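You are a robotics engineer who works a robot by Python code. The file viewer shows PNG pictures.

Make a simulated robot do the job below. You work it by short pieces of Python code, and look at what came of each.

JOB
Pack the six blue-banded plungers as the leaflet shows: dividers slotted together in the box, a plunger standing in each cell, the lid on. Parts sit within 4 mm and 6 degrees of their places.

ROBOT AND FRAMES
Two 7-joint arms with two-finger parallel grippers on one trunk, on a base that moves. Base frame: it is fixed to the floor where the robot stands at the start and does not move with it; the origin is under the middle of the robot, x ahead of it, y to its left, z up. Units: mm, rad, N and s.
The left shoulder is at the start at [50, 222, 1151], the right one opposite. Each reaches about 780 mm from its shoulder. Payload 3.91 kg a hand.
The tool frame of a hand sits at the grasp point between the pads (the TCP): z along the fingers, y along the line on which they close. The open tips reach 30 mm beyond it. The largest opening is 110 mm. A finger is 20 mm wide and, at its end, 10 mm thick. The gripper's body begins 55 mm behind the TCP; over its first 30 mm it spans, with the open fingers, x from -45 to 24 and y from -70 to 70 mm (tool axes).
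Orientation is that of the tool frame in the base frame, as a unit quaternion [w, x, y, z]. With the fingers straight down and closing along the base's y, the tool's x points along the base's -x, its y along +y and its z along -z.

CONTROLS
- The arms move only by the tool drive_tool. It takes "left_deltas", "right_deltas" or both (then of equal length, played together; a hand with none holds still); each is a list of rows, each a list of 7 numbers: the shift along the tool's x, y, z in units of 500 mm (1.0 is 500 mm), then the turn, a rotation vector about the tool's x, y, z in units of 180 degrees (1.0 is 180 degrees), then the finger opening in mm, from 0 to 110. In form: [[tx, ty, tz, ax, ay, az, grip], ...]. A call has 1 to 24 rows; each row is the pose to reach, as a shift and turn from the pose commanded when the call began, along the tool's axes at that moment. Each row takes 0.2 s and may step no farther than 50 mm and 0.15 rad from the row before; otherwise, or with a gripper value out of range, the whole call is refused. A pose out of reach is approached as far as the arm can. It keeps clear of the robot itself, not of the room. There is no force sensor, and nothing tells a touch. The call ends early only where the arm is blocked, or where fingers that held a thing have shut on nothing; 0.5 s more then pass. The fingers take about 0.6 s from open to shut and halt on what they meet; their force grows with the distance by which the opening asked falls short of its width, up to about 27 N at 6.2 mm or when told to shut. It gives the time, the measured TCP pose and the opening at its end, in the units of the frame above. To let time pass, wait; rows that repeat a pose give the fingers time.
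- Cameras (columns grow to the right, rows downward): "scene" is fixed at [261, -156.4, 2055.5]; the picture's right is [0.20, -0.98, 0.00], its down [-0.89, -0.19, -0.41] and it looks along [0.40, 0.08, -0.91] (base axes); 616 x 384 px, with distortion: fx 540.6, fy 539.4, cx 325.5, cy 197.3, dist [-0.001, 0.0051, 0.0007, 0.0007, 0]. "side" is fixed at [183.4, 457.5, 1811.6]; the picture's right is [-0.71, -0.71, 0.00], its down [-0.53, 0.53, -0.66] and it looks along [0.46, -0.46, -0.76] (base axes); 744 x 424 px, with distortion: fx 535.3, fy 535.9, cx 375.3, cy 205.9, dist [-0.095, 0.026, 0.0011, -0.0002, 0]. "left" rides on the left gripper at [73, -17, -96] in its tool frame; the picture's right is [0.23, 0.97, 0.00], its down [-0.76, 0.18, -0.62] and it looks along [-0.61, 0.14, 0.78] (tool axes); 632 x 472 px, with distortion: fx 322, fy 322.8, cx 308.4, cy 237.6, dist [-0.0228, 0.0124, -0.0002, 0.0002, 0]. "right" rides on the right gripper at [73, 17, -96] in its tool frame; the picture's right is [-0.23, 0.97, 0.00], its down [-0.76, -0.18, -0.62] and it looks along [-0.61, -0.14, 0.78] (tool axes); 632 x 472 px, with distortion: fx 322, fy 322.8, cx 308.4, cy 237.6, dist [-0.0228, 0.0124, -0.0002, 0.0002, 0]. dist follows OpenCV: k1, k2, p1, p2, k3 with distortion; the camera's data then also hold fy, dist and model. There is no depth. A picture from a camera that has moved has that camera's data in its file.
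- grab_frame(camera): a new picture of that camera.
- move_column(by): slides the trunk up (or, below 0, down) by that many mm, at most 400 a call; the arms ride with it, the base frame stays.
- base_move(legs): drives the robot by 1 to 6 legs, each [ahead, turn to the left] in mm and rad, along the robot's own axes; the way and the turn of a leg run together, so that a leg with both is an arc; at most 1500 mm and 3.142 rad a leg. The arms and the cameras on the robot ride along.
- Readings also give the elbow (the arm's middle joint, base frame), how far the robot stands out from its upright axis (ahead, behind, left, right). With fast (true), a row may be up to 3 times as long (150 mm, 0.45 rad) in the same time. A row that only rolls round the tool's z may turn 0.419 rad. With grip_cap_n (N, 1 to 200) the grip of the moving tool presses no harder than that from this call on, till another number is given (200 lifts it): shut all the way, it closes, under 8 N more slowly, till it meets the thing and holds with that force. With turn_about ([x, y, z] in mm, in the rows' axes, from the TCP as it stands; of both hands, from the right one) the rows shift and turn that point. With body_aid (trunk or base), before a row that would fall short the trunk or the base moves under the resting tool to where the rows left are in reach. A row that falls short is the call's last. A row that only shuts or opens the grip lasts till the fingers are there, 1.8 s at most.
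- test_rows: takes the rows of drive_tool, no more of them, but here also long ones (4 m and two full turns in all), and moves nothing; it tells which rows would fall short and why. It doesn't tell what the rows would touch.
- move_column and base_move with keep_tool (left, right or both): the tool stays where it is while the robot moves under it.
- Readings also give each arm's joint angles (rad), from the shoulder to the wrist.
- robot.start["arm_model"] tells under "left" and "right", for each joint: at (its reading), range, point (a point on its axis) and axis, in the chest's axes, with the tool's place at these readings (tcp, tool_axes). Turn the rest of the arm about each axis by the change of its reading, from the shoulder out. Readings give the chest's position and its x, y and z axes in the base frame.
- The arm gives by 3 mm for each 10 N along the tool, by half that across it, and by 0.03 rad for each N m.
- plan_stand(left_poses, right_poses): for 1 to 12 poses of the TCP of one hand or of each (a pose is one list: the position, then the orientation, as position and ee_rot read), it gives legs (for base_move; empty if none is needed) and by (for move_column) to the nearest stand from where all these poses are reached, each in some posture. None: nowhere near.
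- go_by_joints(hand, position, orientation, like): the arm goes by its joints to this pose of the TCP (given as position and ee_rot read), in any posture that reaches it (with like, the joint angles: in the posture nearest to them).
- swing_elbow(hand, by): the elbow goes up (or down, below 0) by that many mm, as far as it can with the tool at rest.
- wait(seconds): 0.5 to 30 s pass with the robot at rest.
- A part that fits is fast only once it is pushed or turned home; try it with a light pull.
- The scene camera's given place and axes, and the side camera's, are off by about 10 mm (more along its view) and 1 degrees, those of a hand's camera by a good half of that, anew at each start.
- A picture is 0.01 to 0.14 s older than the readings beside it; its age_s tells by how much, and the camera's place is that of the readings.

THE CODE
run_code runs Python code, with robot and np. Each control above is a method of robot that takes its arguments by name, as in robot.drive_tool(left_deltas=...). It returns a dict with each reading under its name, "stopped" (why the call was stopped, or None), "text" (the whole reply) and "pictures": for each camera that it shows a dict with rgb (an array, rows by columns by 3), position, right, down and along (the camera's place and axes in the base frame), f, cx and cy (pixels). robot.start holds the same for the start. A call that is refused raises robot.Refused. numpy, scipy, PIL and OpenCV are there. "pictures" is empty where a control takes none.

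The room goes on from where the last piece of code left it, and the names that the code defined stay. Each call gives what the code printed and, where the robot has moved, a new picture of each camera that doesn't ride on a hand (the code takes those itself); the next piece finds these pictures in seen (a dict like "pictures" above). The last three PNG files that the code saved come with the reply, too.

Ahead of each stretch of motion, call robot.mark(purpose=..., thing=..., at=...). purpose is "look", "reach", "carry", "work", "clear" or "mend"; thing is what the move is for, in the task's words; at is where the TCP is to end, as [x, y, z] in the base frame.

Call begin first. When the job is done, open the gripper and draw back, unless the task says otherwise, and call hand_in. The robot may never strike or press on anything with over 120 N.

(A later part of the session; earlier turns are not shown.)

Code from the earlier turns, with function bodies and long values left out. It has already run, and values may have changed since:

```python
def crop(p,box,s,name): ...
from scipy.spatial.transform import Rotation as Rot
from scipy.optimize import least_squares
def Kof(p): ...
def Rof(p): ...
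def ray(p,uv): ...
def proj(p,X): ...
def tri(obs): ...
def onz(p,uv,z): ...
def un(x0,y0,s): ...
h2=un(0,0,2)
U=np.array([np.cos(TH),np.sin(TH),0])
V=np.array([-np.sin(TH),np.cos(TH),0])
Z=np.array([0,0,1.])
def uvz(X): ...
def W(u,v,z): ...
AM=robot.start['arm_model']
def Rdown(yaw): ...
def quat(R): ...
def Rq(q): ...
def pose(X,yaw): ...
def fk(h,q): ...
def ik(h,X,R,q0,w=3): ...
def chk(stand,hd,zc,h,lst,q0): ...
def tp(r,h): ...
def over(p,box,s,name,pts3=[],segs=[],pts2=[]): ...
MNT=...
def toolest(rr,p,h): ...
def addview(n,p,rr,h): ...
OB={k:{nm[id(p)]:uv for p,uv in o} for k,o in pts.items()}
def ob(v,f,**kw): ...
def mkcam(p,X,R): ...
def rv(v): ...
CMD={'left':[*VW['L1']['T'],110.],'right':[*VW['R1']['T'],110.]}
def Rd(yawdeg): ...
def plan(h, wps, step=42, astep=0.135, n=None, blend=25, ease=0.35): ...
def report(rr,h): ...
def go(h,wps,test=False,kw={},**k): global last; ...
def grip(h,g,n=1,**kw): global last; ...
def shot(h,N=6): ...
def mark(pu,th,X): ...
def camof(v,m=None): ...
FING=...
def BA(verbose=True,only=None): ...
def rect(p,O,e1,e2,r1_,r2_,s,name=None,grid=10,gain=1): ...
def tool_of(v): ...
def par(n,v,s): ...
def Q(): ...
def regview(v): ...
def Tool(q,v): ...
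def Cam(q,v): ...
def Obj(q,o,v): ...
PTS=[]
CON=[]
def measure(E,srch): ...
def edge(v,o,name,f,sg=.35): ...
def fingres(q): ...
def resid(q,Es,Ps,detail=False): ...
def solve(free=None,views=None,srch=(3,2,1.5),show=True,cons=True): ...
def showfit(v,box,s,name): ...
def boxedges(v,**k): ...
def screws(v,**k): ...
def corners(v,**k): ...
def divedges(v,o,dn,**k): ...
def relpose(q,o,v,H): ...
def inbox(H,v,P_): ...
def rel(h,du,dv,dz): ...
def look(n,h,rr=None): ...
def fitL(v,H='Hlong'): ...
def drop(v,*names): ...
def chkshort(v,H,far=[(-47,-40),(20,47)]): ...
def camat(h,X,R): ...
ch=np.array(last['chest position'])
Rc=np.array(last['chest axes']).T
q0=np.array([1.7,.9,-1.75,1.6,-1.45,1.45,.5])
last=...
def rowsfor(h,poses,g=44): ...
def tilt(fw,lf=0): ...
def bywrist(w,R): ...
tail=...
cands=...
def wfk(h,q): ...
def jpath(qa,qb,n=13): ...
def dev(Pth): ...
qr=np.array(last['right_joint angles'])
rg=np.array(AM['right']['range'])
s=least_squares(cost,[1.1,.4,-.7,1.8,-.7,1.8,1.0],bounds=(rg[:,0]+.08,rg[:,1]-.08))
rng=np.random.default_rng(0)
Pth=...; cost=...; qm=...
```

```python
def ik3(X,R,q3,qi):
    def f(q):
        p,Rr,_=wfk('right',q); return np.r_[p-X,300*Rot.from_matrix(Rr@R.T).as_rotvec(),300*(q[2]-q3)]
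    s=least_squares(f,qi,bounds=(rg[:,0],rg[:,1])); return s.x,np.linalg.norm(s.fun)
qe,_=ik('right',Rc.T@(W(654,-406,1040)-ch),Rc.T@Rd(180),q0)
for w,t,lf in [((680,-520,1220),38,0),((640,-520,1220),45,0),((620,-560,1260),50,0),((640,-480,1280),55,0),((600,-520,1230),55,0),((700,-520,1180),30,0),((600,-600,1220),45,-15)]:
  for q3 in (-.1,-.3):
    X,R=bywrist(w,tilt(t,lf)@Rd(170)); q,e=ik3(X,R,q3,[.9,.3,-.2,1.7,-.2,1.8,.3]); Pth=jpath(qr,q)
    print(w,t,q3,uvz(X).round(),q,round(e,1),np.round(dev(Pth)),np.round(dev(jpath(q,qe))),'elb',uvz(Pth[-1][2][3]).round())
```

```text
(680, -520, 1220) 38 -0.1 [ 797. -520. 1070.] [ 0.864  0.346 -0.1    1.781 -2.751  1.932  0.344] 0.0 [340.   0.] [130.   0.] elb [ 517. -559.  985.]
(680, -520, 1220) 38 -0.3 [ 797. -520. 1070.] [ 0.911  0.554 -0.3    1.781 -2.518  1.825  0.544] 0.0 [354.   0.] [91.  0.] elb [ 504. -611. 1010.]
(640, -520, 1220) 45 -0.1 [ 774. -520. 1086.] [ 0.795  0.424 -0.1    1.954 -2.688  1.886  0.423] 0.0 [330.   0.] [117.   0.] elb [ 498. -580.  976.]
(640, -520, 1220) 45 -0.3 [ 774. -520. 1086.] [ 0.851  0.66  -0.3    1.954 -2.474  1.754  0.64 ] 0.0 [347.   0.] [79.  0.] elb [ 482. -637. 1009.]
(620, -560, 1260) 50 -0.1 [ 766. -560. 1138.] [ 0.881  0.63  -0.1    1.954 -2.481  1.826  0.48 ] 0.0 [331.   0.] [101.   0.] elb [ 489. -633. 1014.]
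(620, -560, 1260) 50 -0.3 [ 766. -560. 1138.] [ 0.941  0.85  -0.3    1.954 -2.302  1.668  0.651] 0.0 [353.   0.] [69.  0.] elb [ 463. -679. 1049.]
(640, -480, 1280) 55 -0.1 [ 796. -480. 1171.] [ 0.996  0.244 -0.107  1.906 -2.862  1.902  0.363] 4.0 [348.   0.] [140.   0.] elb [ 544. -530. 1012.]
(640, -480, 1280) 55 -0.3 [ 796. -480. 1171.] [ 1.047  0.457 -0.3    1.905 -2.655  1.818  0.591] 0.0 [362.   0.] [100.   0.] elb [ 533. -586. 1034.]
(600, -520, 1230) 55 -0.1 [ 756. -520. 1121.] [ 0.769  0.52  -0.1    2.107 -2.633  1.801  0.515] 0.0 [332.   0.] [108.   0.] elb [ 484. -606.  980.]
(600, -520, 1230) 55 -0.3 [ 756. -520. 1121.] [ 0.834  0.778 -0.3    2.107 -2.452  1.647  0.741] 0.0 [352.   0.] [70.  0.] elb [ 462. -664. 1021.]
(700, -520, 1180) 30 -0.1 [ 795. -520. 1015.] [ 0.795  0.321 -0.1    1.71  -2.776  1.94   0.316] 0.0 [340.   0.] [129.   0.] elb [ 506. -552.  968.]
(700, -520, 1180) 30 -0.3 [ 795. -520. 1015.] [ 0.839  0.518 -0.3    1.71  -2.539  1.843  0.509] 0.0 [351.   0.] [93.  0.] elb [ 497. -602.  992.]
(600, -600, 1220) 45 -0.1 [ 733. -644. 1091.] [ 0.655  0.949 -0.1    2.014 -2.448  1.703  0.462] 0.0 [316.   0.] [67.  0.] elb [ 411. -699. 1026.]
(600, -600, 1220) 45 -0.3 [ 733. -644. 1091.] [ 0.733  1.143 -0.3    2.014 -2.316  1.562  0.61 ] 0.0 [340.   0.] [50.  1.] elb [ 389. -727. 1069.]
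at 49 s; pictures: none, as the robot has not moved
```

```python
qeA,_=ik('right',Rc.T@(W(654,-406,1060)-ch),Rc.T@Rd(180),q0)
qeB,e=ik('right',Rc.T@(W(654,-406,1060)-ch),Rc.T@Rd(0),qeA+np.array([0,0,0,0,np.pi,-2*qeA[5],0])); print(qeA,qeB,e)
def obst(Pth):
    o=[]
    for X,R,J in Pth:
        for p,rad in ((X,80),(X+R@MNT['right'][0],50),(J[5],70),(J[3],75)):
            u,v,z=uvz(p)
            o.append(max(0,min(u+rad-530,900+rad-z))); o.append(max(0,min(u+rad-620,970+rad-z)))
            o.append(max(0,min(u+rad+30-(845+(z-852)*.57),1150+rad-z)))
            o.append(max(0,min(470+rad-u,v+rad+360))); o.append(max(0,-950-(v-rad)))
    return np.array(o)
def cost2(q,qe):
    A=jpath(qr,q,8);B=jpath(q,qe,8); Pth=A+B[1:]; X=np.array([p[0] for p in Pth]); d1,s1=dev(A); d2,s2=dev(B)
    return np.r_[np.diff(X,axis=0).ravel()/100,(q-qr)*.5,(q-qe)*.5,max(0,d1-175)/3,max(0,d2-175)/3,max(0,s1-30)/3,max(0,s2-30)/3,obst(Pth)/5]
sol={}
for nme,qe in (('A',qeA),('B',qeB)):
    lo=rg[:,0]+.1; hi=rg[:,1]-.1
    best=min((least_squares(cost2,np.clip(np.array([.7,.4,-.2,1.6,(qr[4]+qe[4])/2,0.1,1.3])+rng.normal(0,.25,7),lo+.01,hi-.01),args=(qe,),bounds=(lo,hi),max_nfev=40) for i in range(3)),key=lambda s:s.cost)
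    q=best.x; sol[nme]=q; A=jpath(qr,q,6);B=jpath(q,qe,6); print(nme,q,best.cost,dev(A),dev(B))
    for X,R,J in A+B[1:]: print(uvz(X).round(),uvz(R[:,2]).round(2),'cam',uvz(X+R@MNT['right'][0]).round(),'elb',uvz(J[3]).round(),'wr',uvz(J[5]).round())
```

```text
[ 2.017  0.755 -1.799  1.873 -1.24   1.557  1.069] [ 1.975  0.761 -1.746  1.874  1.879 -1.588  1.079] 0.015356712000592547
A [ 0.383  0.716  0.19   1.699 -0.01   1.907  1.264] 4.649445393027065 (np.float64(170.28075968925344), np.float64(4.6647877036521095)) (np.float64(120.50709798468277), np.float64(0.0))
[ 532. -711. 1155.] [ 0. -0. -1.] cam [ 459. -693. 1251.] elb [ 548. -426. 1300.] wr [ 531. -711. 1345.]
[ 432. -743. 1151.] [-0.49 -0.01 -0.87] cam [ 422. -706. 1266.] elb [ 583. -479. 1211.] wr [ 525. -741. 1316.]
[ 373. -733. 1200.] [-0.85  0.08 -0.52] cam [ 431. -688. 1298.] elb [ 579. -529. 1116.] wr [ 535. -748. 1299.]
[ 385. -687. 1256.] [-0.96  0.25 -0.08] cam [ 491. -649. 1301.] elb [ 537. -576. 1032.] wr [ 568. -736. 1271.]
[ 451. -624. 1259.] [-0.84  0.47  0.26] cam [ 569. -604. 1239.] elb [ 470. -619.  976.] wr [ 611. -713. 1209.]
[ 515. -563. 1181.] [-0.63  0.66  0.4 ] cam [ 611. -571. 1107.] elb [ 390. -657.  954.] wr [ 634. -689. 1105.]
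[ 545. -459. 1187.] [-0.7   0.7   0.13] cam [ 648. -482. 1127.] elb [ 451. -653.  994.] wr [ 677. -593. 1163.]
[ 555. -377. 1165.] [-0.69  0.68 -0.24] cam [ 666. -415. 1135.] elb [ 495. -650. 1050.] wr [ 686. -506. 1211.]
[ 570. -336. 1120.] [-0.56  0.55 -0.62] cam [ 682. -381. 1134.] elb [ 518. -648. 1115.] wr [ 676. -440. 1239.]
[ 605. -347. 1077.] [-0.3   0.31 -0.9 ] cam [ 704. -385. 1137.] elb [ 519. -648. 1183.] wr [ 663. -406. 1248.]
[ 654. -406. 1060.] [ 0.  0. -1.] cam [ 727. -423. 1156.] elb [ 499. -649. 1247.] wr [ 654. -406. 1250.]
B [ 0.105  1.044 -0.389  2.203  1.727  1.907  1.269] 9.390296955396543 (np.float64(171.69244175067996), np.float64(0.5054211175254295)) (np.float64(174.69946738462323), np.float64(0.0))
[ 532. -711. 1155.] [ 0. -0. -1.] cam [ 459. -693. 1251.] elb [ 548. -426. 1300.] wr [ 531. -711. 1345.]
[ 440. -772. 1145.] [-0.23 -0.19 -0.95] cam [ 401. -711. 1243.] elb [ 584. -497. 1196.] wr [ 485. -735. 1326.]
[ 385. -790. 1199.] [-0.54 -0.46 -0.7 ] cam [ 385. -692. 1271.] elb [ 563. -563. 1090.] wr [ 488. -702. 1332.]
[ 411. -768. 1261.] [-0.7  -0.69 -0.18] cam [ 425. -650. 1285.] elb [ 496. -622. 1011.] wr [ 545. -637. 1295.]
[ 501. -722. 1256.] [-0.47 -0.78  0.41] cam [ 491. -601. 1241.] elb [ 406. -672.  979.] wr [ 590. -573. 1179.]
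[ 571. -675. 1146.] [ 0.11 -0.74  0.66] cam [ 524. -563. 1134.] elb [ 323. -711.  999.] wr [ 550. -534. 1020.]
[ 697. -546. 1198.] [ 0.58 -0.24  0.78] cam [ 597. -484. 1168.] elb [ 383. -700. 1005.] wr [ 588. -502. 1049.]
[ 743. -377. 1201.] [0.65 0.48 0.59] cam [ 624. -385. 1177.] elb [ 440. -688. 1036.] wr [ 618. -468. 1090.]
[ 719. -264. 1139.] [0.42 0.91 0.01] cam [ 612. -321. 1154.] elb [ 485. -676. 1090.] wr [ 639. -437. 1138.]
[ 681. -281. 1060.] [ 0.16  0.71 -0.69] cam [ 594. -328. 1131.] elb [ 507. -663. 1161.] wr [ 651. -415. 1191.]
[ 654. -406. 1060.] [ 0.  0. -1.] cam [ 581. -389. 1156.] elb [ 501. -651. 1239.] wr [ 654. -406. 1250.]
at 49 s; pictures: none, as the robot has not moved
```

```python
def gbj(X,R,q):
    global last
    r=robot.go_by_joints(hand='right',position=[float(x) for x in X],orientation=[float(x) for x in quat(R)],like=[float(x) for x in q]); last=r
    CMD['right']=[X,R,CMD['right'][2]]; report(r,'right'); return r
mark('reach','first plunger',W(654,-406,960))
try:
    X,R,_=wfk('right',sol['A']); R=Rot.from_matrix(R).as_matrix(); r=gbj(X,R,sol['A'])
    qn=np.array(r['right_joint angles']); Pth=jpath(qn,qeA); print(dev(Pth),obst(Pth).max())
    if r['stopped'] is None and obst(Pth).max()<10:
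        r=gbj(W(654,-406,1060),Rd(180),qeA)
        R2=look('R2','right'); crop(R2,(0,0,632,472),2,'a.png')
except robot.Refused as ex: print('refused',ex)
```

```text
refused it found no way there; nothing moved
at 49 s; pictures: scene, side
```

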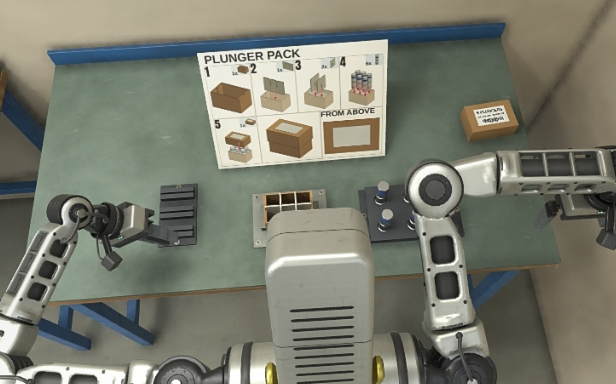

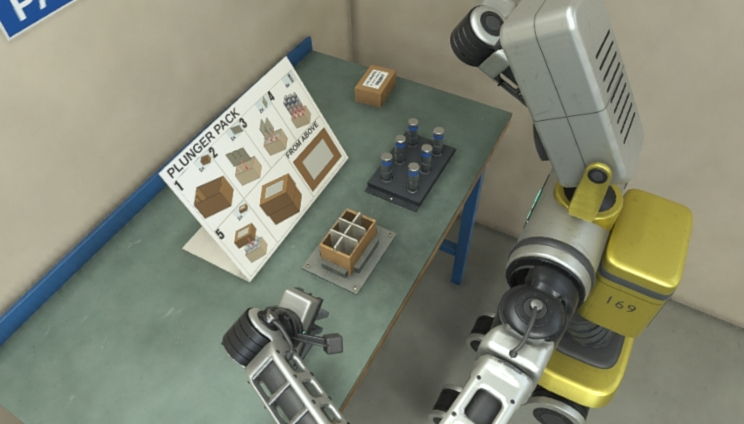

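```python
def dev2(Pth):
    X=np.array([p[0] for p in Pth]); return np.linalg.norm(X-np.linspace(X[0],X[-1],len(X)),axis=1).max(), min(X[0,2],X[-1,2])-X[:,2].min()
def costN(x,qe,lim):
    qs=[qr]+list(x.reshape(-1,7))+[qe]; o=[]; Pth=[]
    for a,b in zip(qs,qs[1:]):
        A=jpath(a,b,7); d,s=dev2(A); o+=[(b-a)*.7,[max(0,d-lim)/3,max(0,s-15)/3]]; Pth+=A
    X=np.array([p[0] for p in Pth])
    return np.r_[np.concatenate(o),np.diff(X,axis=0).ravel()/100,obst(Pth)/5]
lo=rg[:,0]+.25; hi=rg[:,1]-.25
for n,lim in ((1,150),(2,95)):
    x0=sol['A'] if n==1 else np.r_[qr*.35+sol['A']*.65,sol['A']*.65+qeA*.35]
    s=least_squares(costN,np.clip(x0,np.tile(lo,n)+.01,np.tile(hi,n)-.01),args=(qeA,lim),bounds=(np.tile(lo,n),np.tile(hi,n)),max_nfev=40)
    qs=[qr]+list(s.x.reshape(-1,7))+[qeA]; sol[n]=qs; print(n,s.cost)
    for a,b in zip(qs,qs[1:]):
        A=jpath(a,b,5); print(b,np.round(dev2(A)),obst(A).max())
        for X,R,J in A[1:]: print('  ',uvz(X).round(),uvz(R[:,2]).round(2),'cam',uvz(X+R@MNT['right'][0]).round(),'elb',uvz(J[3]).round(),'wr',uvz(J[5]).round())
```

```text
1 26.29707386236711
[1.194 0.946 0.323 1.646 0.227 1.757 1.211] [164.   0.] 0
   [ 402. -765. 1169.] [-0.4  -0.01 -0.92] cam [ 382. -724. 1282.] elb [ 570. -509. 1244.] wr [ 478. -763. 1343.]
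   [ 303. -754. 1237.] [-0.74  0.14 -0.66] cam [ 347. -710. 1341.] elb [ 559. -586. 1183.] wr [ 443. -780. 1363.]
   [ 281. -695. 1326.] [-0.86  0.4  -0.32] cam [ 379. -671. 1394.] elb [ 517. -652. 1134.] wr [ 445. -771. 1386.]
   [ 347. -625. 1380.] [-0.72  0.7  -0.05] cam [ 467. -638. 1398.] elb [ 453. -704. 1108.] wr [ 483. -757. 1390.]
[ 2.017  0.755 -1.799  1.873 -1.24   1.557  1.069] [159.   0.] 11.931324844445726
   [ 454. -487. 1375.] [-0.56  0.8  -0.19] cam [ 570. -524. 1380.] elb [ 478. -690. 1139.] wr [ 561. -639. 1411.]
   [ 538. -378. 1291.] [-0.39  0.76 -0.52] cam [ 643. -434. 1315.] elb [ 495. -674. 1174.] wr [ 611. -523. 1390.]
   [ 603. -347. 1167.] [-0.19  0.47 -0.86] cam [ 694. -399. 1231.] elb [ 502. -660. 1210.] wr [ 639. -437. 1331.]
   [ 654. -406. 1060.] [ 0.  0. -1.] cam [ 727. -423. 1156.] elb [ 499. -649. 1247.] wr [ 654. -406. 1250.]
2 3.757017433001116
[0.962 0.06  0.379 1.727 0.339 1.754 1.331] [95.  0.] 0
   [ 467. -732. 1169.] [-0.41 -0.13 -0.9 ] cam [ 442. -689. 1280.] elb [ 579. -443. 1228.] wr [ 544. -707. 1341.]
   [ 434. -721. 1211.] [-0.75 -0.2  -0.63] cam [ 461. -658. 1311.] elb [ 590. -458. 1150.] wr [ 576. -683. 1331.]
   [ 443. -680. 1253.] [-0.95 -0.19 -0.24] cam [ 512. -604. 1319.] elb [ 578. -472. 1071.] wr [ 623. -643. 1299.]
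   [ 485. -614. 1266.] [-0.98 -0.12  0.17] cam [ 576. -535. 1281.] elb [ 545. -485.  998.] wr [ 671. -591. 1235.]
[ 1.108  0.939 -0.513  1.719 -0.368  1.757  1.199] [86.  0.] 0
   [ 481. -551. 1312.] [-0.96  0.16  0.21] cam [ 588. -494. 1299.] elb [ 541. -545. 1014.] wr [ 664. -583. 1273.]
   [ 495. -488. 1315.] [-0.88  0.45  0.14] cam [ 610. -466. 1284.] elb [ 525. -601. 1036.] wr [ 662. -574. 1288.]
   [ 524. -446. 1282.] [-0.73  0.68 -0.02] cam [ 639. -465. 1246.] elb [ 498. -651. 1060.] wr [ 663. -576. 1284.]
   [ 560. -441. 1222.] [-0.55  0.81 -0.23] cam [ 664. -497. 1194.] elb [ 461. -694. 1086.] wr [ 664. -594. 1265.]
[ 2.017  0.755 -1.799  1.873 -1.24   1.557  1.069] [62.  0.] 0
   [ 578. -389. 1178.] [-0.49  0.71 -0.5 ] cam [ 683. -451. 1178.] elb [ 485. -682. 1119.] wr [ 672. -524. 1272.]
   [ 596. -363. 1130.] [-0.38  0.54 -0.75] cam [ 698. -421. 1164.] elb [ 500. -671. 1158.] wr [ 669. -466. 1272.]
   [ 622. -369. 1086.] [-0.21  0.29 -0.93] cam [ 712. -412. 1155.] elb [ 505. -660. 1202.] wr [ 661. -425. 1263.]
   [ 654. -406. 1060.] [ 0.  0. -1.] cam [ 727. -423. 1156.] elb [ 499. -649. 1247.] wr [ 654. -406. 1250.]
at 49 s; pictures: none, as the robot has not moved
```

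```python
mark('reach','first plunger',W(654,-406,960))
try:
    for i,q in enumerate(sol[2][1:]):
        qn=np.array(last['right_joint angles']); Pth=jpath(qn,q); print(i,dev2(Pth),obst(Pth).max())
        assert last['stopped'] is None and obst(Pth).max()<10
        X,R,_=wfk('right',q); R=Rot.from_matrix(R).as_matrix()
        if i==2: X,R=W(654,-406,1060),Rd(180)
        r=gbj(X,R,q)
    R2=look('R2','right'); crop(R2,(0,0,632,472),2,'a.png')
except robot.Refused as ex: print('refused',ex)
```

```text
0 (np.float64(94.64943256839364), np.float64(0.0)) 13.316373479320873
Traceback (most recent call last):
  File "code43", line 6, in <module>
    assert last['stopped'] is None and obst(Pth).max()<10
           ^^^^^^^^^^^^^^^^^^^^^^^^^^^^^^^^^^^^^^^^^^^^^^
AssertionError
at 49 s; pictures: none, as the robot has not moved
```

```python
mark('reach','first plunger',W(654,-406,960))
try:
    for i,q in enumerate(sol[2][1:]):
        qn=np.array(last['right_joint angles']); Pth=jpath(qn,q); print(i,dev2(Pth),obst(Pth).max(),min(np.linalg.norm(p[2][3]-W(641,-475,941)) for p in Pth))
        assert last['stopped'] is None and obst(Pth).max()<20
        X,R,_=wfk('right',q); R=Rot.from_matrix(R).as_matrix()
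        if i==2: X,R=W(654,-406,1060),Rd(180)
        r=gbj(X,R,q)
    R2=look('R2','right'); crop(R2,(0,0,632,472),2,'a.png')
except robot.Refused as ex: print('refused',ex)
```

```text
0 (np.float64(94.64943256839364), np.float64(0.0)) 13.316373479320873 112.02644860540502
refused it found no way there; nothing moved
at 49 s; pictures: scene, side
```

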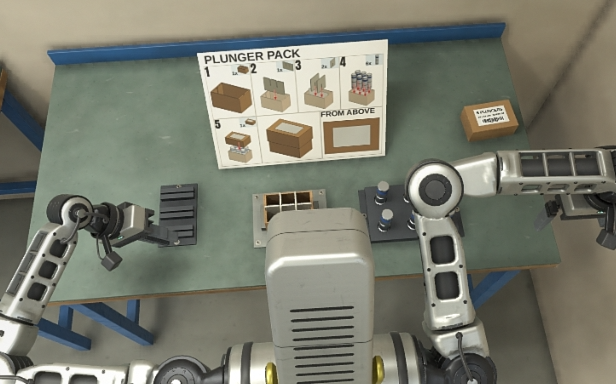

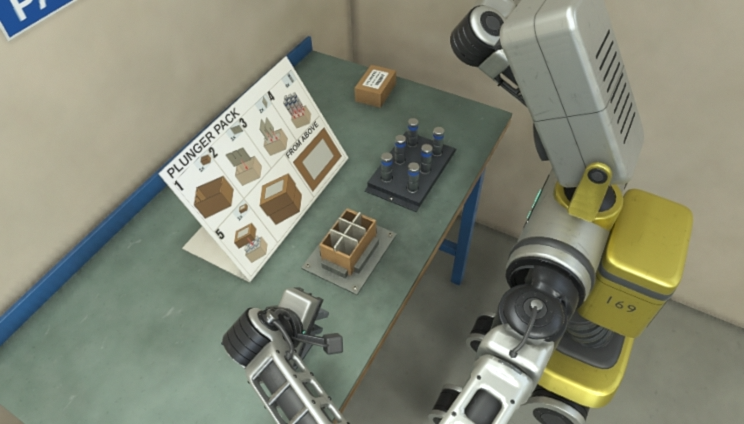

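```python
def posesof(qs,n):
    out=[]
    for a,b in zip(qs,qs[1:]): out+=[(X,Rot.from_matrix(R).as_matrix()) for X,R,_ in jpath(a,b,n)[1:]]
    return out
tail=[(W(654,-406,960),Rd(179)),(W(654,-406,1060),Rd(179)),(W(716,-152,1060),Rd(179)),(W(716,-152,960),Rd(179))]
for k,c in {'3leg':posesof(sol[2],6),'2leg':posesof(sol[1],8),'A':posesof([qr,sol['A'],qeA],8),'lin':posesof([qr,qeA],16)}.items():
    print(k,len(c),robot.test_rows(right_deltas=rowsfor('right',c+tail))['text'])
```

```text
3leg 15 right hand would fall short: row 16, 17, 18, 19 (row 16: joint 7 at its end (1 is at the shoulder); short by 34.0 mm and 2.112 rad; another posture of the arm reaches the last pose; with body_aid the robot looks for a place from which the rows are in reach)
2leg 14 right hand would fall short: row 15, 16, 17, 18 (row 15: joint 7 at its end (1 is at the shoulder); short by 34.0 mm and 2.112 rad; another posture of the arm reaches the last pose; with body_aid the robot looks for a place from which the rows are in reach)
A 14 right hand would fall short: row 15, 16, 17, 18 (row 15: joint 7 at its end (1 is at the shoulder); short by 34.0 mm and 2.112 rad; another posture of the arm reaches the last pose; with body_aid the robot looks for a place from which the rows are in reach)
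lin 15 right hand would fall short: row 9, 10, 11, 12, 13, 14, 15, 16, 17, 18, 19 (row 9: the arm would meet the robot's body; short by 17.0 mm and 0.052 rad; another posture of the arm reaches the last pose; with body_aid the robot looks for a place from which the rows are in reach)
at 49 s; pictures: scene, side
```

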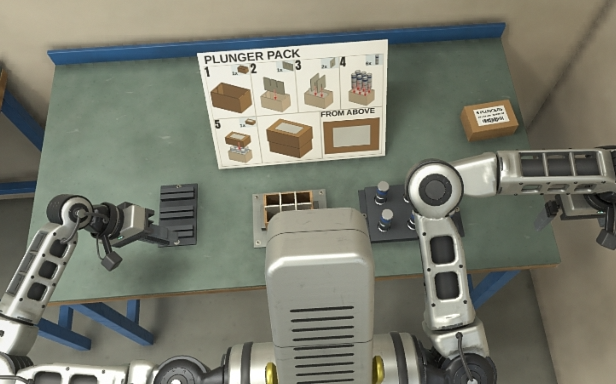

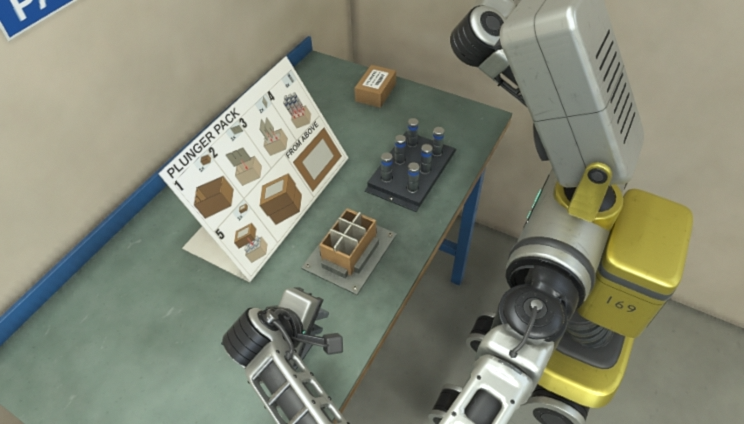

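```python
def unwrap(v,prev):
    a=np.linalg.norm(v)
    if a<1e-9: return v
    w=v-2*np.pi*v/a
    return v if np.linalg.norm(v-prev)<=np.linalg.norm(w-prev) else w
def rowsfor(h,poses,g=44):
    X0,R0_,_=CMD[h]; out=[]; prev=np.zeros(3)
    for X,R in poses:
        prev=unwrap(Rot.from_matrix(R0_.T@R).as_rotvec(),prev); out.append(list(map(float,np.r_[R0_.T@(X-X0)/500,prev/np.pi,g])))
    return out
def plen(c):
    c=[tuple(CMD['right'][:2])]+c
    return round(sum(np.linalg.norm(a[0]-b[0]) for a,b in zip(c,c[1:]))),round(sum(Rot.from_matrix(a[1].T@b[1]).magnitude() for a,b in zip(c,c[1:])),2)
for k,c in {'3leg':posesof(sol[2],6),'2leg':posesof(sol[1],8),'A':posesof([qr,sol['A'],qeA],8)}.items():
    print(k,len(c),plen(c),robot.test_rows(right_deltas=rowsfor('right',c+tail))['text'])
```

```text
3leg 15 (776, 4.86) every row is in reach
2leg 14 (1107, 4.28) every row is in reach
A 14 (867, 5.05) every row is in reach
at 49 s; pictures: scene, side
```

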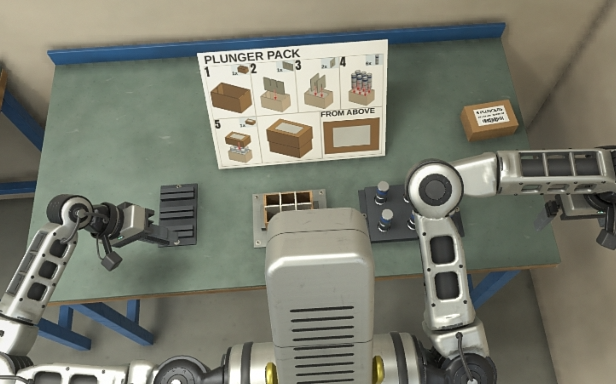

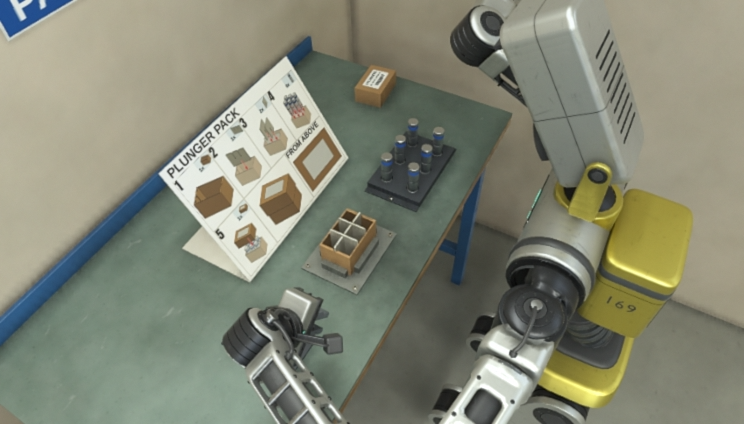

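```python
from scipy.interpolate import CubicSpline
cs=CubicSpline([0,.36,.66,1],np.array(sol[2]),bc_type='natural')
Xs,Rs,_=CMD['right']; Xe=W(654,-406,1025)
def blendpath(k,ts):
    out=[]
    for t in ts:
        X,R,_=wfk('right',cs(t)); R=Rot.from_matrix(R).as_matrix()
        Xd=Xs+(Xe-Xs)*t; Rdd=Rd(180*t)
        Xd0=Xs+(W(654,-406,1060)-Xs)*t
        out.append((Xd+k*(X-Xd0),rv(k*Rot.from_matrix(R@Rdd.T).as_rotvec())@Rdd))
    return out
for k in (.4,.55,.7,.85,1):
    c=blendpath(k,np.linspace(0,1,17)[1:]); print(k,plen(c),robot.test_rows(right_deltas=rowsfor('right',c+tail))['text'][:200])
```

```text
0.4 (404, 4.81) right hand would fall short: row 7, 8, 9, 10, 11, 12, 13, 14, 15, 16, 17, 18, 19, 20 (row 7: the arm would meet the robot's body; short by 22.0 mm and 0.087 rad; another posture of the arm reaches the
0.55 (448, 5.65) right hand would fall short: row 8, 9, 10, 11, 12, 13, 14, 15, 16, 17, 18, 19, 20 (row 8: the arm would meet the robot's body; short by 30.0 mm and 2.67 rad; another posture of the arm reaches the las
0.7 (504, 5.3) right hand would fall short: row 8, 9, 10, 11, 12, 13, 14, 15, 16, 17, 18, 19, 20 (row 8: joint 2, 6 at its end (1 is at the shoulder); short by 30.0 mm and 1.606 rad; another posture of the arm reach
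0.85 (567, 5.09) every row is in reach
1 (634, 4.96) every row is in reach
at 49 s; pictures: scene, side
```

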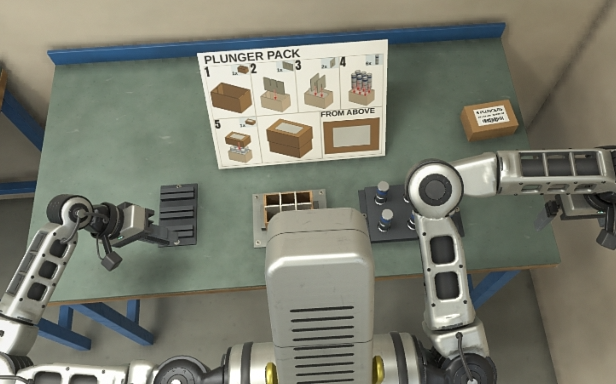

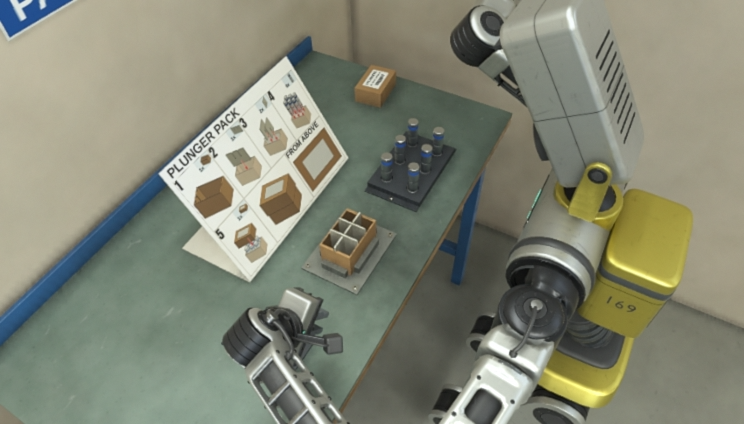

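```python
ts=np.linspace(0,1,201); c=blendpath(1,ts)
ds=np.r_[0,np.cumsum([max(np.linalg.norm(a[0]-b[0])/45,Rot.from_matrix(a[1].T@b[1]).magnitude()/.14) for a,b in zip(c,c[1:])])]
N=int(np.ceil(ds[-1]))+2; w=np.ones(N); w[0]=w[-1]=.4; w[1]=w[-2]=.8
tt=np.interp(np.cumsum(w)/w.sum()*ds[-1],ds,ts); c=blendpath(1,tt); c[-1]=(Xe,Rd(180)); gs=110+(48-110)*tt
print(N,[uvz(X-190*R[:,2]).round().tolist() for X,R in c[::4]])
def runposes(h,c,gs):
    global last
    rows=rowsfor(h,c)
    for r_,g in zip(rows,gs): r_[6]=float(g)
    t=robot.test_rows(**{h+'_deltas':rows})['text']; print(t); assert t.startswith('every')
    rr=robot.drive_tool(**{h+'_deltas':rows}); last=rr; CMD[h]=[c[-1][0],c[-1][1],gs[-1]]; report(rr,h); assert not rr['stopped']; return rr
mark('reach','first plunger',W(654,-406,960))
r=runposes('right',c[:22],gs[:22])
r=runposes('right',c[22:],gs[22:])
R2=look('R2','right'); crop(R2,(0,0,632,472),2,'a.png')
```

```text
38 [[536.0, -709.0, 1343.0], [581.0, -680.0, 1317.0], [631.0, -639.0, 1275.0], [664.0, -601.0, 1232.0], [675.0, -587.0, 1219.0], [674.0, -589.0, 1227.0], [667.0, -595.0, 1239.0], [665.0, -578.0, 1240.0], [669.0, -489.0, 1229.0], [656.0, -412.0, 1217.0]]
every row is in reach
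right t 53.5 cmd [ 518.5 -484.2 1265.5] meas-cmd [0.9 1.3 1. ] rot [-5.5 -3.7 -0.2] w 78.1 q [0.946, 0.086, 0.342, 1.726, -0.374, 1.92, 1.778] elb [ 544. -492.  993.] chest z 1151.7 stopped None
every row is in reach
right t 57.2 cmd [ 654. -406. 1025.] meas-cmd [0.6 1.5 0.8] rot [-4.5 -3.4  0.7] w 46.9 q [1.552, 0.757, -1.33, 1.908, -1.511, 1.792, 1.145] elb [ 517. -653. 1153.] chest z 1152.0 stopped None
at 57 s; pictures: scene, side, a.png
```

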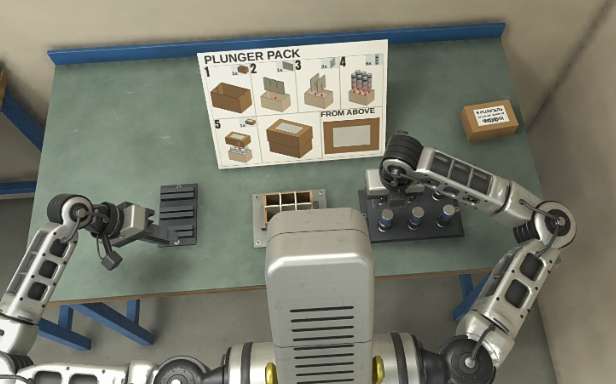

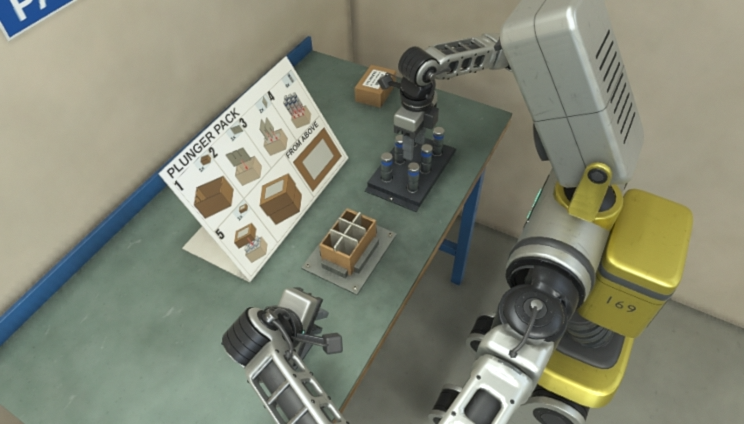

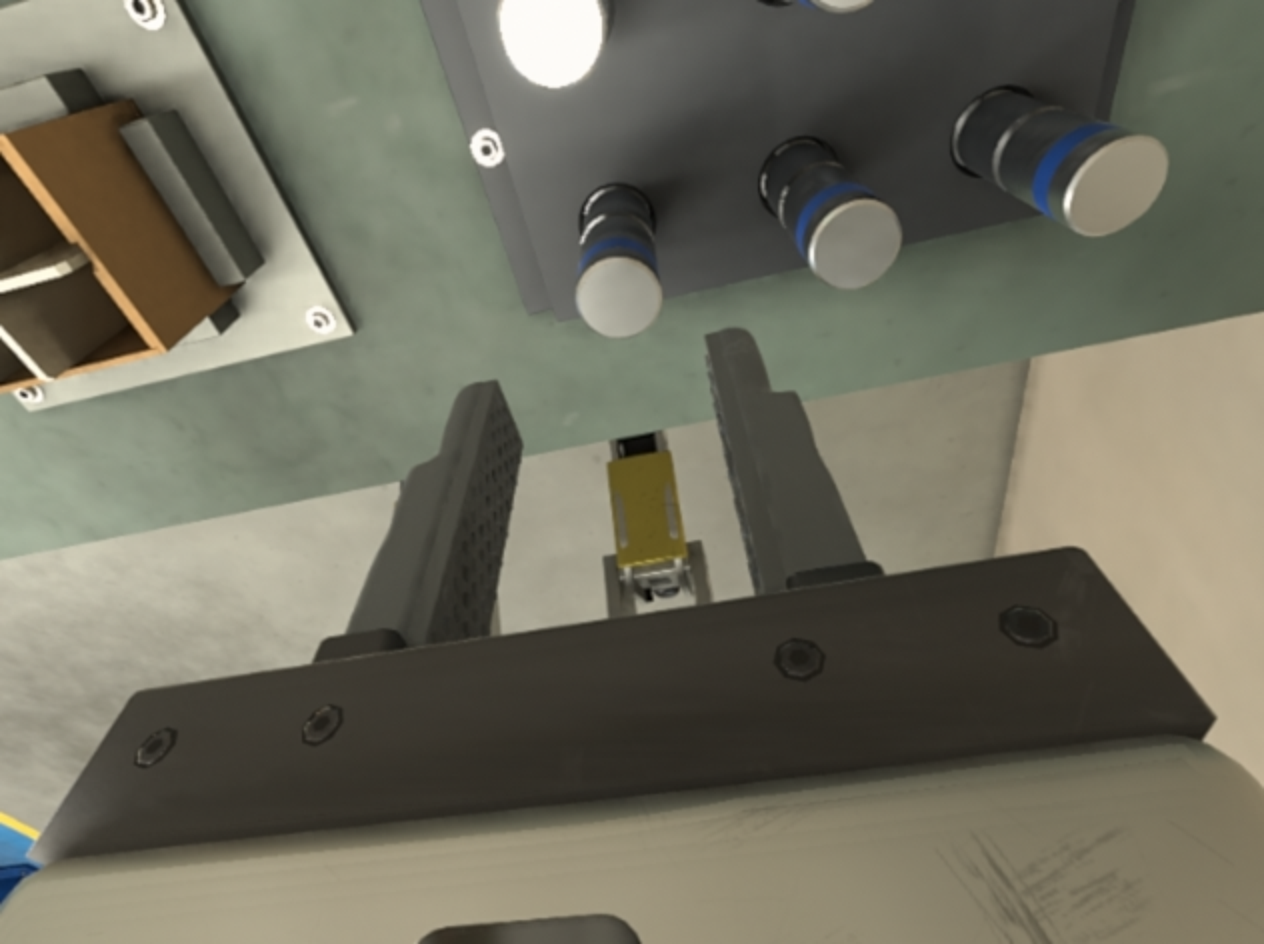

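```python
def dropP(v): PTS[:]=[E for E in PTS if E['v']!=v]
FING['right']+=[((1,-1,47.5),h2(496,381)),((-1,-1,47.5),h2(523,447)),((1,1,47.5),h2(705,335))]
screws('R2',FR=h2(145,9),NR=h2(320,320),NL=h2(29,393)); corners('R2',NR=h2(165,351),FR=h2(5,136))
screws('L17',NR=h2(353,113),NL=h2(542,208))
PN=['pNL','pNM','pNR','pFL','pFM','pFR']
for k in PN: par(k,[654.2 if k[1]=='N' else 724,{'L':-405.8,'M':-475.6,'R':-545.3}[k[2]],941,0,0,0],[4,4,4,1e-4,1e-4,1e-4])
CON.append(lambda q:np.array([q[k][2]-q['pNL'][2] for k in PN[1:]])/.2)
par('dpl',[13.],[1.5])
def ptop(v,sg=.6,**k):
    for n_,uv in k.items(): PTS.append(dict(v=v,o=n_,name='top',px=np.array(uv),sg=sg,f=lambda q:(0,0,-.3)))
ptop('R2',pNL=h2(619,297),pNM=h2(854,243),pNR=h2(1116,185)); ptop('R1',**{k:OB[k]['R1'] for k in PN if 'R1' in OB[k]})
par('tscrew',[690,-363,855,0,0,0],[5,5,5,1e-4,1e-4,1e-4])
for v,uv in (('R2',h2(487,148)),('L1',OB['trayscrew']['L1']),('L10',h2(161,12)),('L17',h2(273,146))): PTS.append(dict(v=v,o='tscrew',name='s',px=uv,sg=.7,f=lambda q:(0,0,0)))
frR=['mright','eR1','eR2','eL17','tscrew','dpl']+PN
solve(free=frR,views=['R1','R2','L17','L1','L10'],srch=(0,),show=False)
def circ(v,o,span=80,n=9):
    q=Q(); O,R=Obj(q,o,v); d=R.T@(O-Cam(q,v)['position']); a0=np.arctan2(d[1],d[0])
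    for a in a0+np.radians(np.linspace(-span,span,n)):
        e=np.array([np.cos(a),np.sin(a),0]); t=np.array([-e[1],e[0],0])
        edge(v,o,'c',lambda q,e=e,t=t:(e*q['dpl'][0]-t*.8-Z,e*q['dpl'][0]+t*.8-Z),.5)
for k in ('pNL','pNM','pNR'): circ('R2',k)
circ('R2','pFL',60,5)
for k in ('pNR','pNM','pFM','pFL'): circ('R1',k)
boxedges('R2',oR=[(-33,-6),(6,33)],iR=[(-30,-8),(8,28)],pR=[(-65,50)],pN=[(-85,-30)])
boxedges('L17',oN=[(-52,52)],oL=[(-33,-5),(15,33)],pN=[(-85,85)],pL=[(-65,20)])
solve(free=frR,views=['R1','R2','L17'],srch=(2.5,1.5))
showfit('R2',(0,0,632,240),2,'a.png'); showfit('L17',(0,0,300,220),4,'b.png')
rect(Cam(Q(),'L17'),W(654.2,-405.8,941),rv(Z*.25)@U,-Z,(-25,95),(-15,100),9,'c.png');
```

```text
mright [ 4.84  3.51 -4.08 -0.19 -7.35  4.85] +- [0.47 0.37 0.42 2.13 2.71 1.59]
eR1 [-0.4   0.51  0.58  0.78  0.12  0.58] +- [0.66 0.76 0.73 1.25 1.18 1.17]
eR2 [-0.24  0.12  0.05  0.95  0.4  -0.16] +- [0.5  0.43 0.49 1.29 1.21 1.09]
eL17 [-0.39  0.36 -0.89  0.27  0.56 -0.18] +- [0.49 0.49 0.53 1.1  1.21 1.05]
tscrew [ 688.56 -363.69  854.34    0.      0.     -0.  ] +- [0.5  0.58 0.99 0.1  0.1  0.1 ]
dpl [12.92] +- [0.11]
pNL [ 653.7  -407.29  940.93    0.      0.     -0.  ] +- [0.44 0.39 0.86 0.1  0.1  0.1 ]
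pNM [ 653.43 -477.52  941.01   -0.      0.      0.  ] +- [0.48 0.41 0.86 0.1  0.1  0.1 ]
pNR [ 652.96 -547.52  940.91    0.      0.      0.  ] +- [0.55 0.49 0.84 0.1  0.1  0.1 ]
pFL [ 723.84 -407.69  940.88    0.     -0.      0.  ] +- [0.44 0.44 0.91 0.1  0.1  0.1 ]
pFM [ 723.31 -477.68  940.93   -0.     -0.     -0.  ] +- [0.71 0.54 0.88 0.1  0.1  0.1 ]
pFR [ 724.   -545.3   940.93    0.      0.      0.  ] +- [4.   4.   0.88 0.1  0.1  0.1 ]
[('R2', 'pNL', 'c', 1, 0.41, 0.0), ('R2', 'pNM', 'c', 1, -0.74, 0.0), ('R2', 'pNM', 'c', 1, 0.63, 0.0), ('R2', 'pNM', 'c', 1, -0.53, 0.0), ('R2', 'pNR', 'c', 1, 0.35, 0.0), ('R2', 'pFL', 'c', 0, None, None), ('R2', 'pFL', 'c', 1, 0.44, 0.0), ('R2', 'pFL', 'c', 1, -0.39, 0.0), ('R1', 'pNR', 'c', 1, -0.4, 0.0), ('R1', 'pNR', 'c', 1, 0.39, 0.0), ('R1', 'pNR', 'c', 1, 0.39, 0.0), ('R1', 'pNR', 'c', 1, -0.44, 0.0), ('R1', 'pNM', 'c', 1, -0.4, 0.0), ('R1', 'pNM', 'c', 1, 0.38, 0.0), ('R1', 'pNM', 'c', 1, 0.38, 0.0), ('R1', 'pFM', 'c', 1, -0.57, 0.0), ('R1', 'pFM', 'c', 1, -0.36, 0.0), ('R1', 'pFL', 'c', 1, -0.4, 0.0), ('R1', 'pFL', 'c', 1, -0.37, 0.0), ('R1', 'pFL', 'c', 1, -0.56, 0.0), ('R2', 'box', 'oR', 7, -0.47, 0.08), ('R2', 'box', 'iR', 4, 0.39, 0.04), ('R2', 'plate', 'pR', 10, 0.49, 0.08), ('R2', 'plate', 'pN', 6, 0.52, 0.04), ('R2', 'plate', 'FR', 2, -0.88, 0.53), ('R2', 'plate', 'NR', 2, 0.23, 0.71), ('R2', 'box', 'NR', 2, 1.78, 0.41), ('R2', 'box', 'FR', 2, 0.26, 0.43), ('L17', 'plate', 'NL', 2, -0.35, 0.4), ('R2', 'pNL', 'top', 2, 0.21, 0.4), ('R2', 'pNM', 'top', 2, 1.14, 0.18), ('R2', 'pNR', 'top', 2, 0.96, 0.87), ('R1', 'pNM', 'top', 2, 0.49, 0.22), ('R1', 'pNR', 'top', 2, 0.61, 0.39), ('R1', 'pFL', 'top', 2, 0.71, 0.34), ('R1', 'pFM', 'top', 2, 0.54, 0.57)]
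at 57 s; pictures: a.png, b.png, c.png
```

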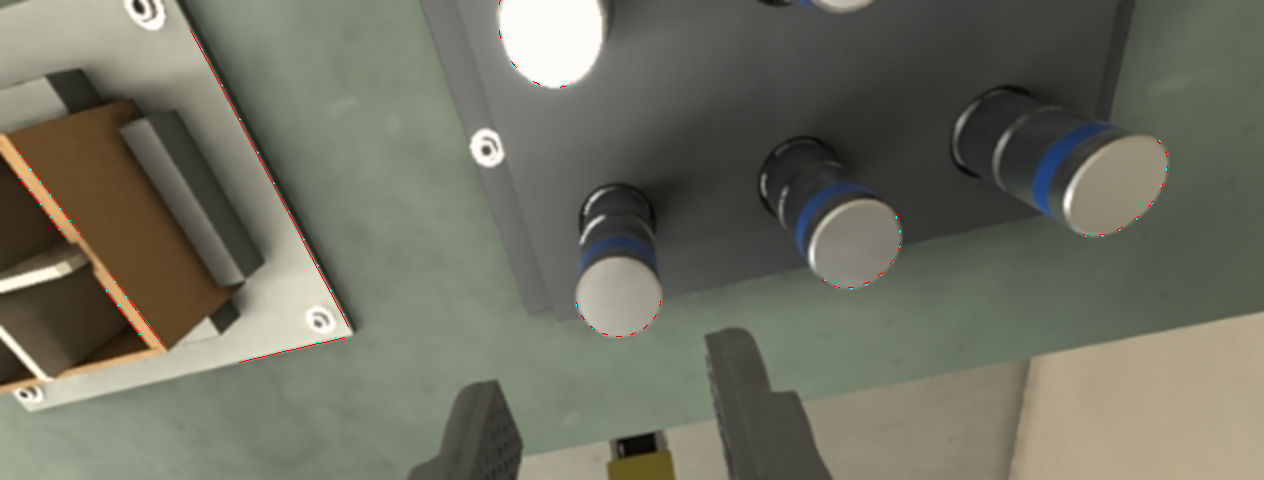

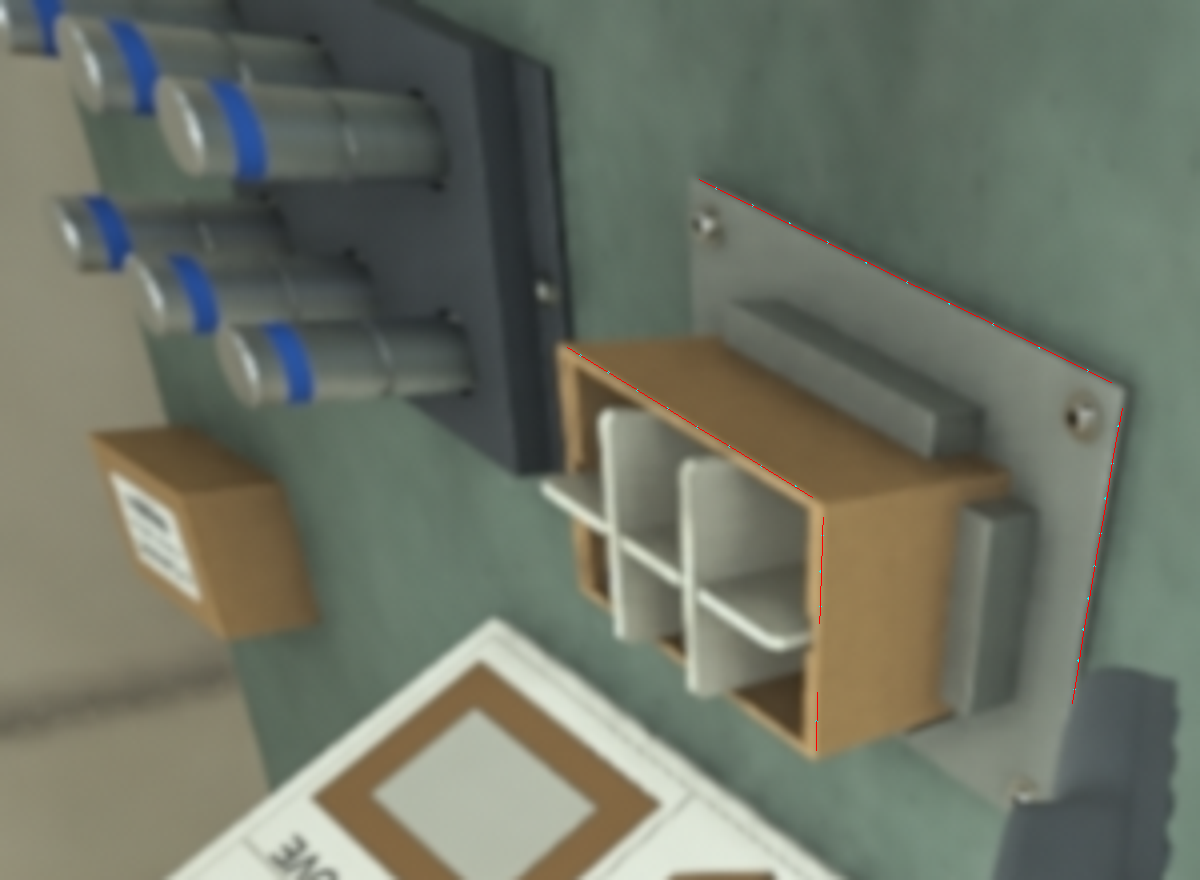

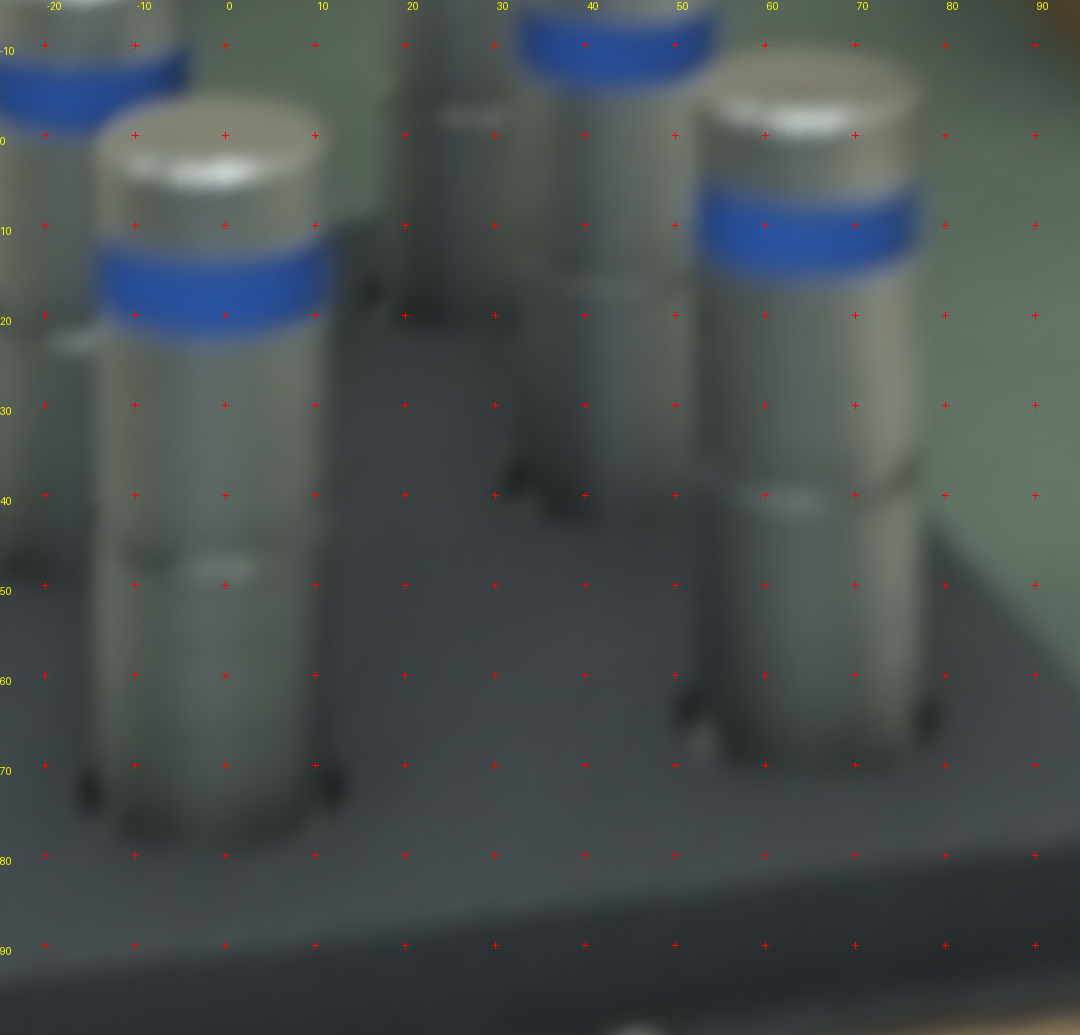

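```python
X,R=Tool(Q(),'R2'); print(uvz(X),uvz(Rot.from_matrix(R@Rd(180).T).as_rotvec())*1000)
r=go('right',[(W(653.4,-408,990),None,44),(W(653.4,-408,960),None,44)],step=25,ease=.6)
R3=look('R3','right')
def fitpl(v,ks):
    for k in ks: circ(v,k,70,7)
    solve(free=['e'+v],views=[v],srch=(5,2.5,1.5),show=False); print(Q()['e'+v])
    X,R=Tool(Q(),v); print('tool',uvz(X),uvz(Rot.from_matrix(R@CMD['right'][1].T).as_rotvec())*1000,'plunger in tool',R.T@(Obj(Q(),ks[0],v)[0]-X))
    showfit(v,(0,0,632,360),2,'a.png')
fitpl('R3',['pNL','pNM'])
crop(shot('left'),(0,0,300,220),4,'b.png')
```

```text
[ 654.316 -404.682 1025.612] [-2.575 -3.394  0.278]
right t 58.6 cmd [ 653.4 -408.   960. ] meas-cmd [-0.9 -0.6  0.2] rot [-2.3 -1.7  0.7] w 44.2 q [1.424, 0.789, -1.395, 1.941, -1.644, 1.676, 1.129] elb [ 513. -657. 1124.] chest z 1152.0 stopped None
[ 0.195  0.048  0.258 -0.    -0.    -0.   ]
tool [ 652.93  -408.298  960.049] [-2.171 -1.526 -0.387] plunger in tool [ 0.737 -1.054 19.113]
at 59 s; pictures: scene, side, a.png, b.png
```

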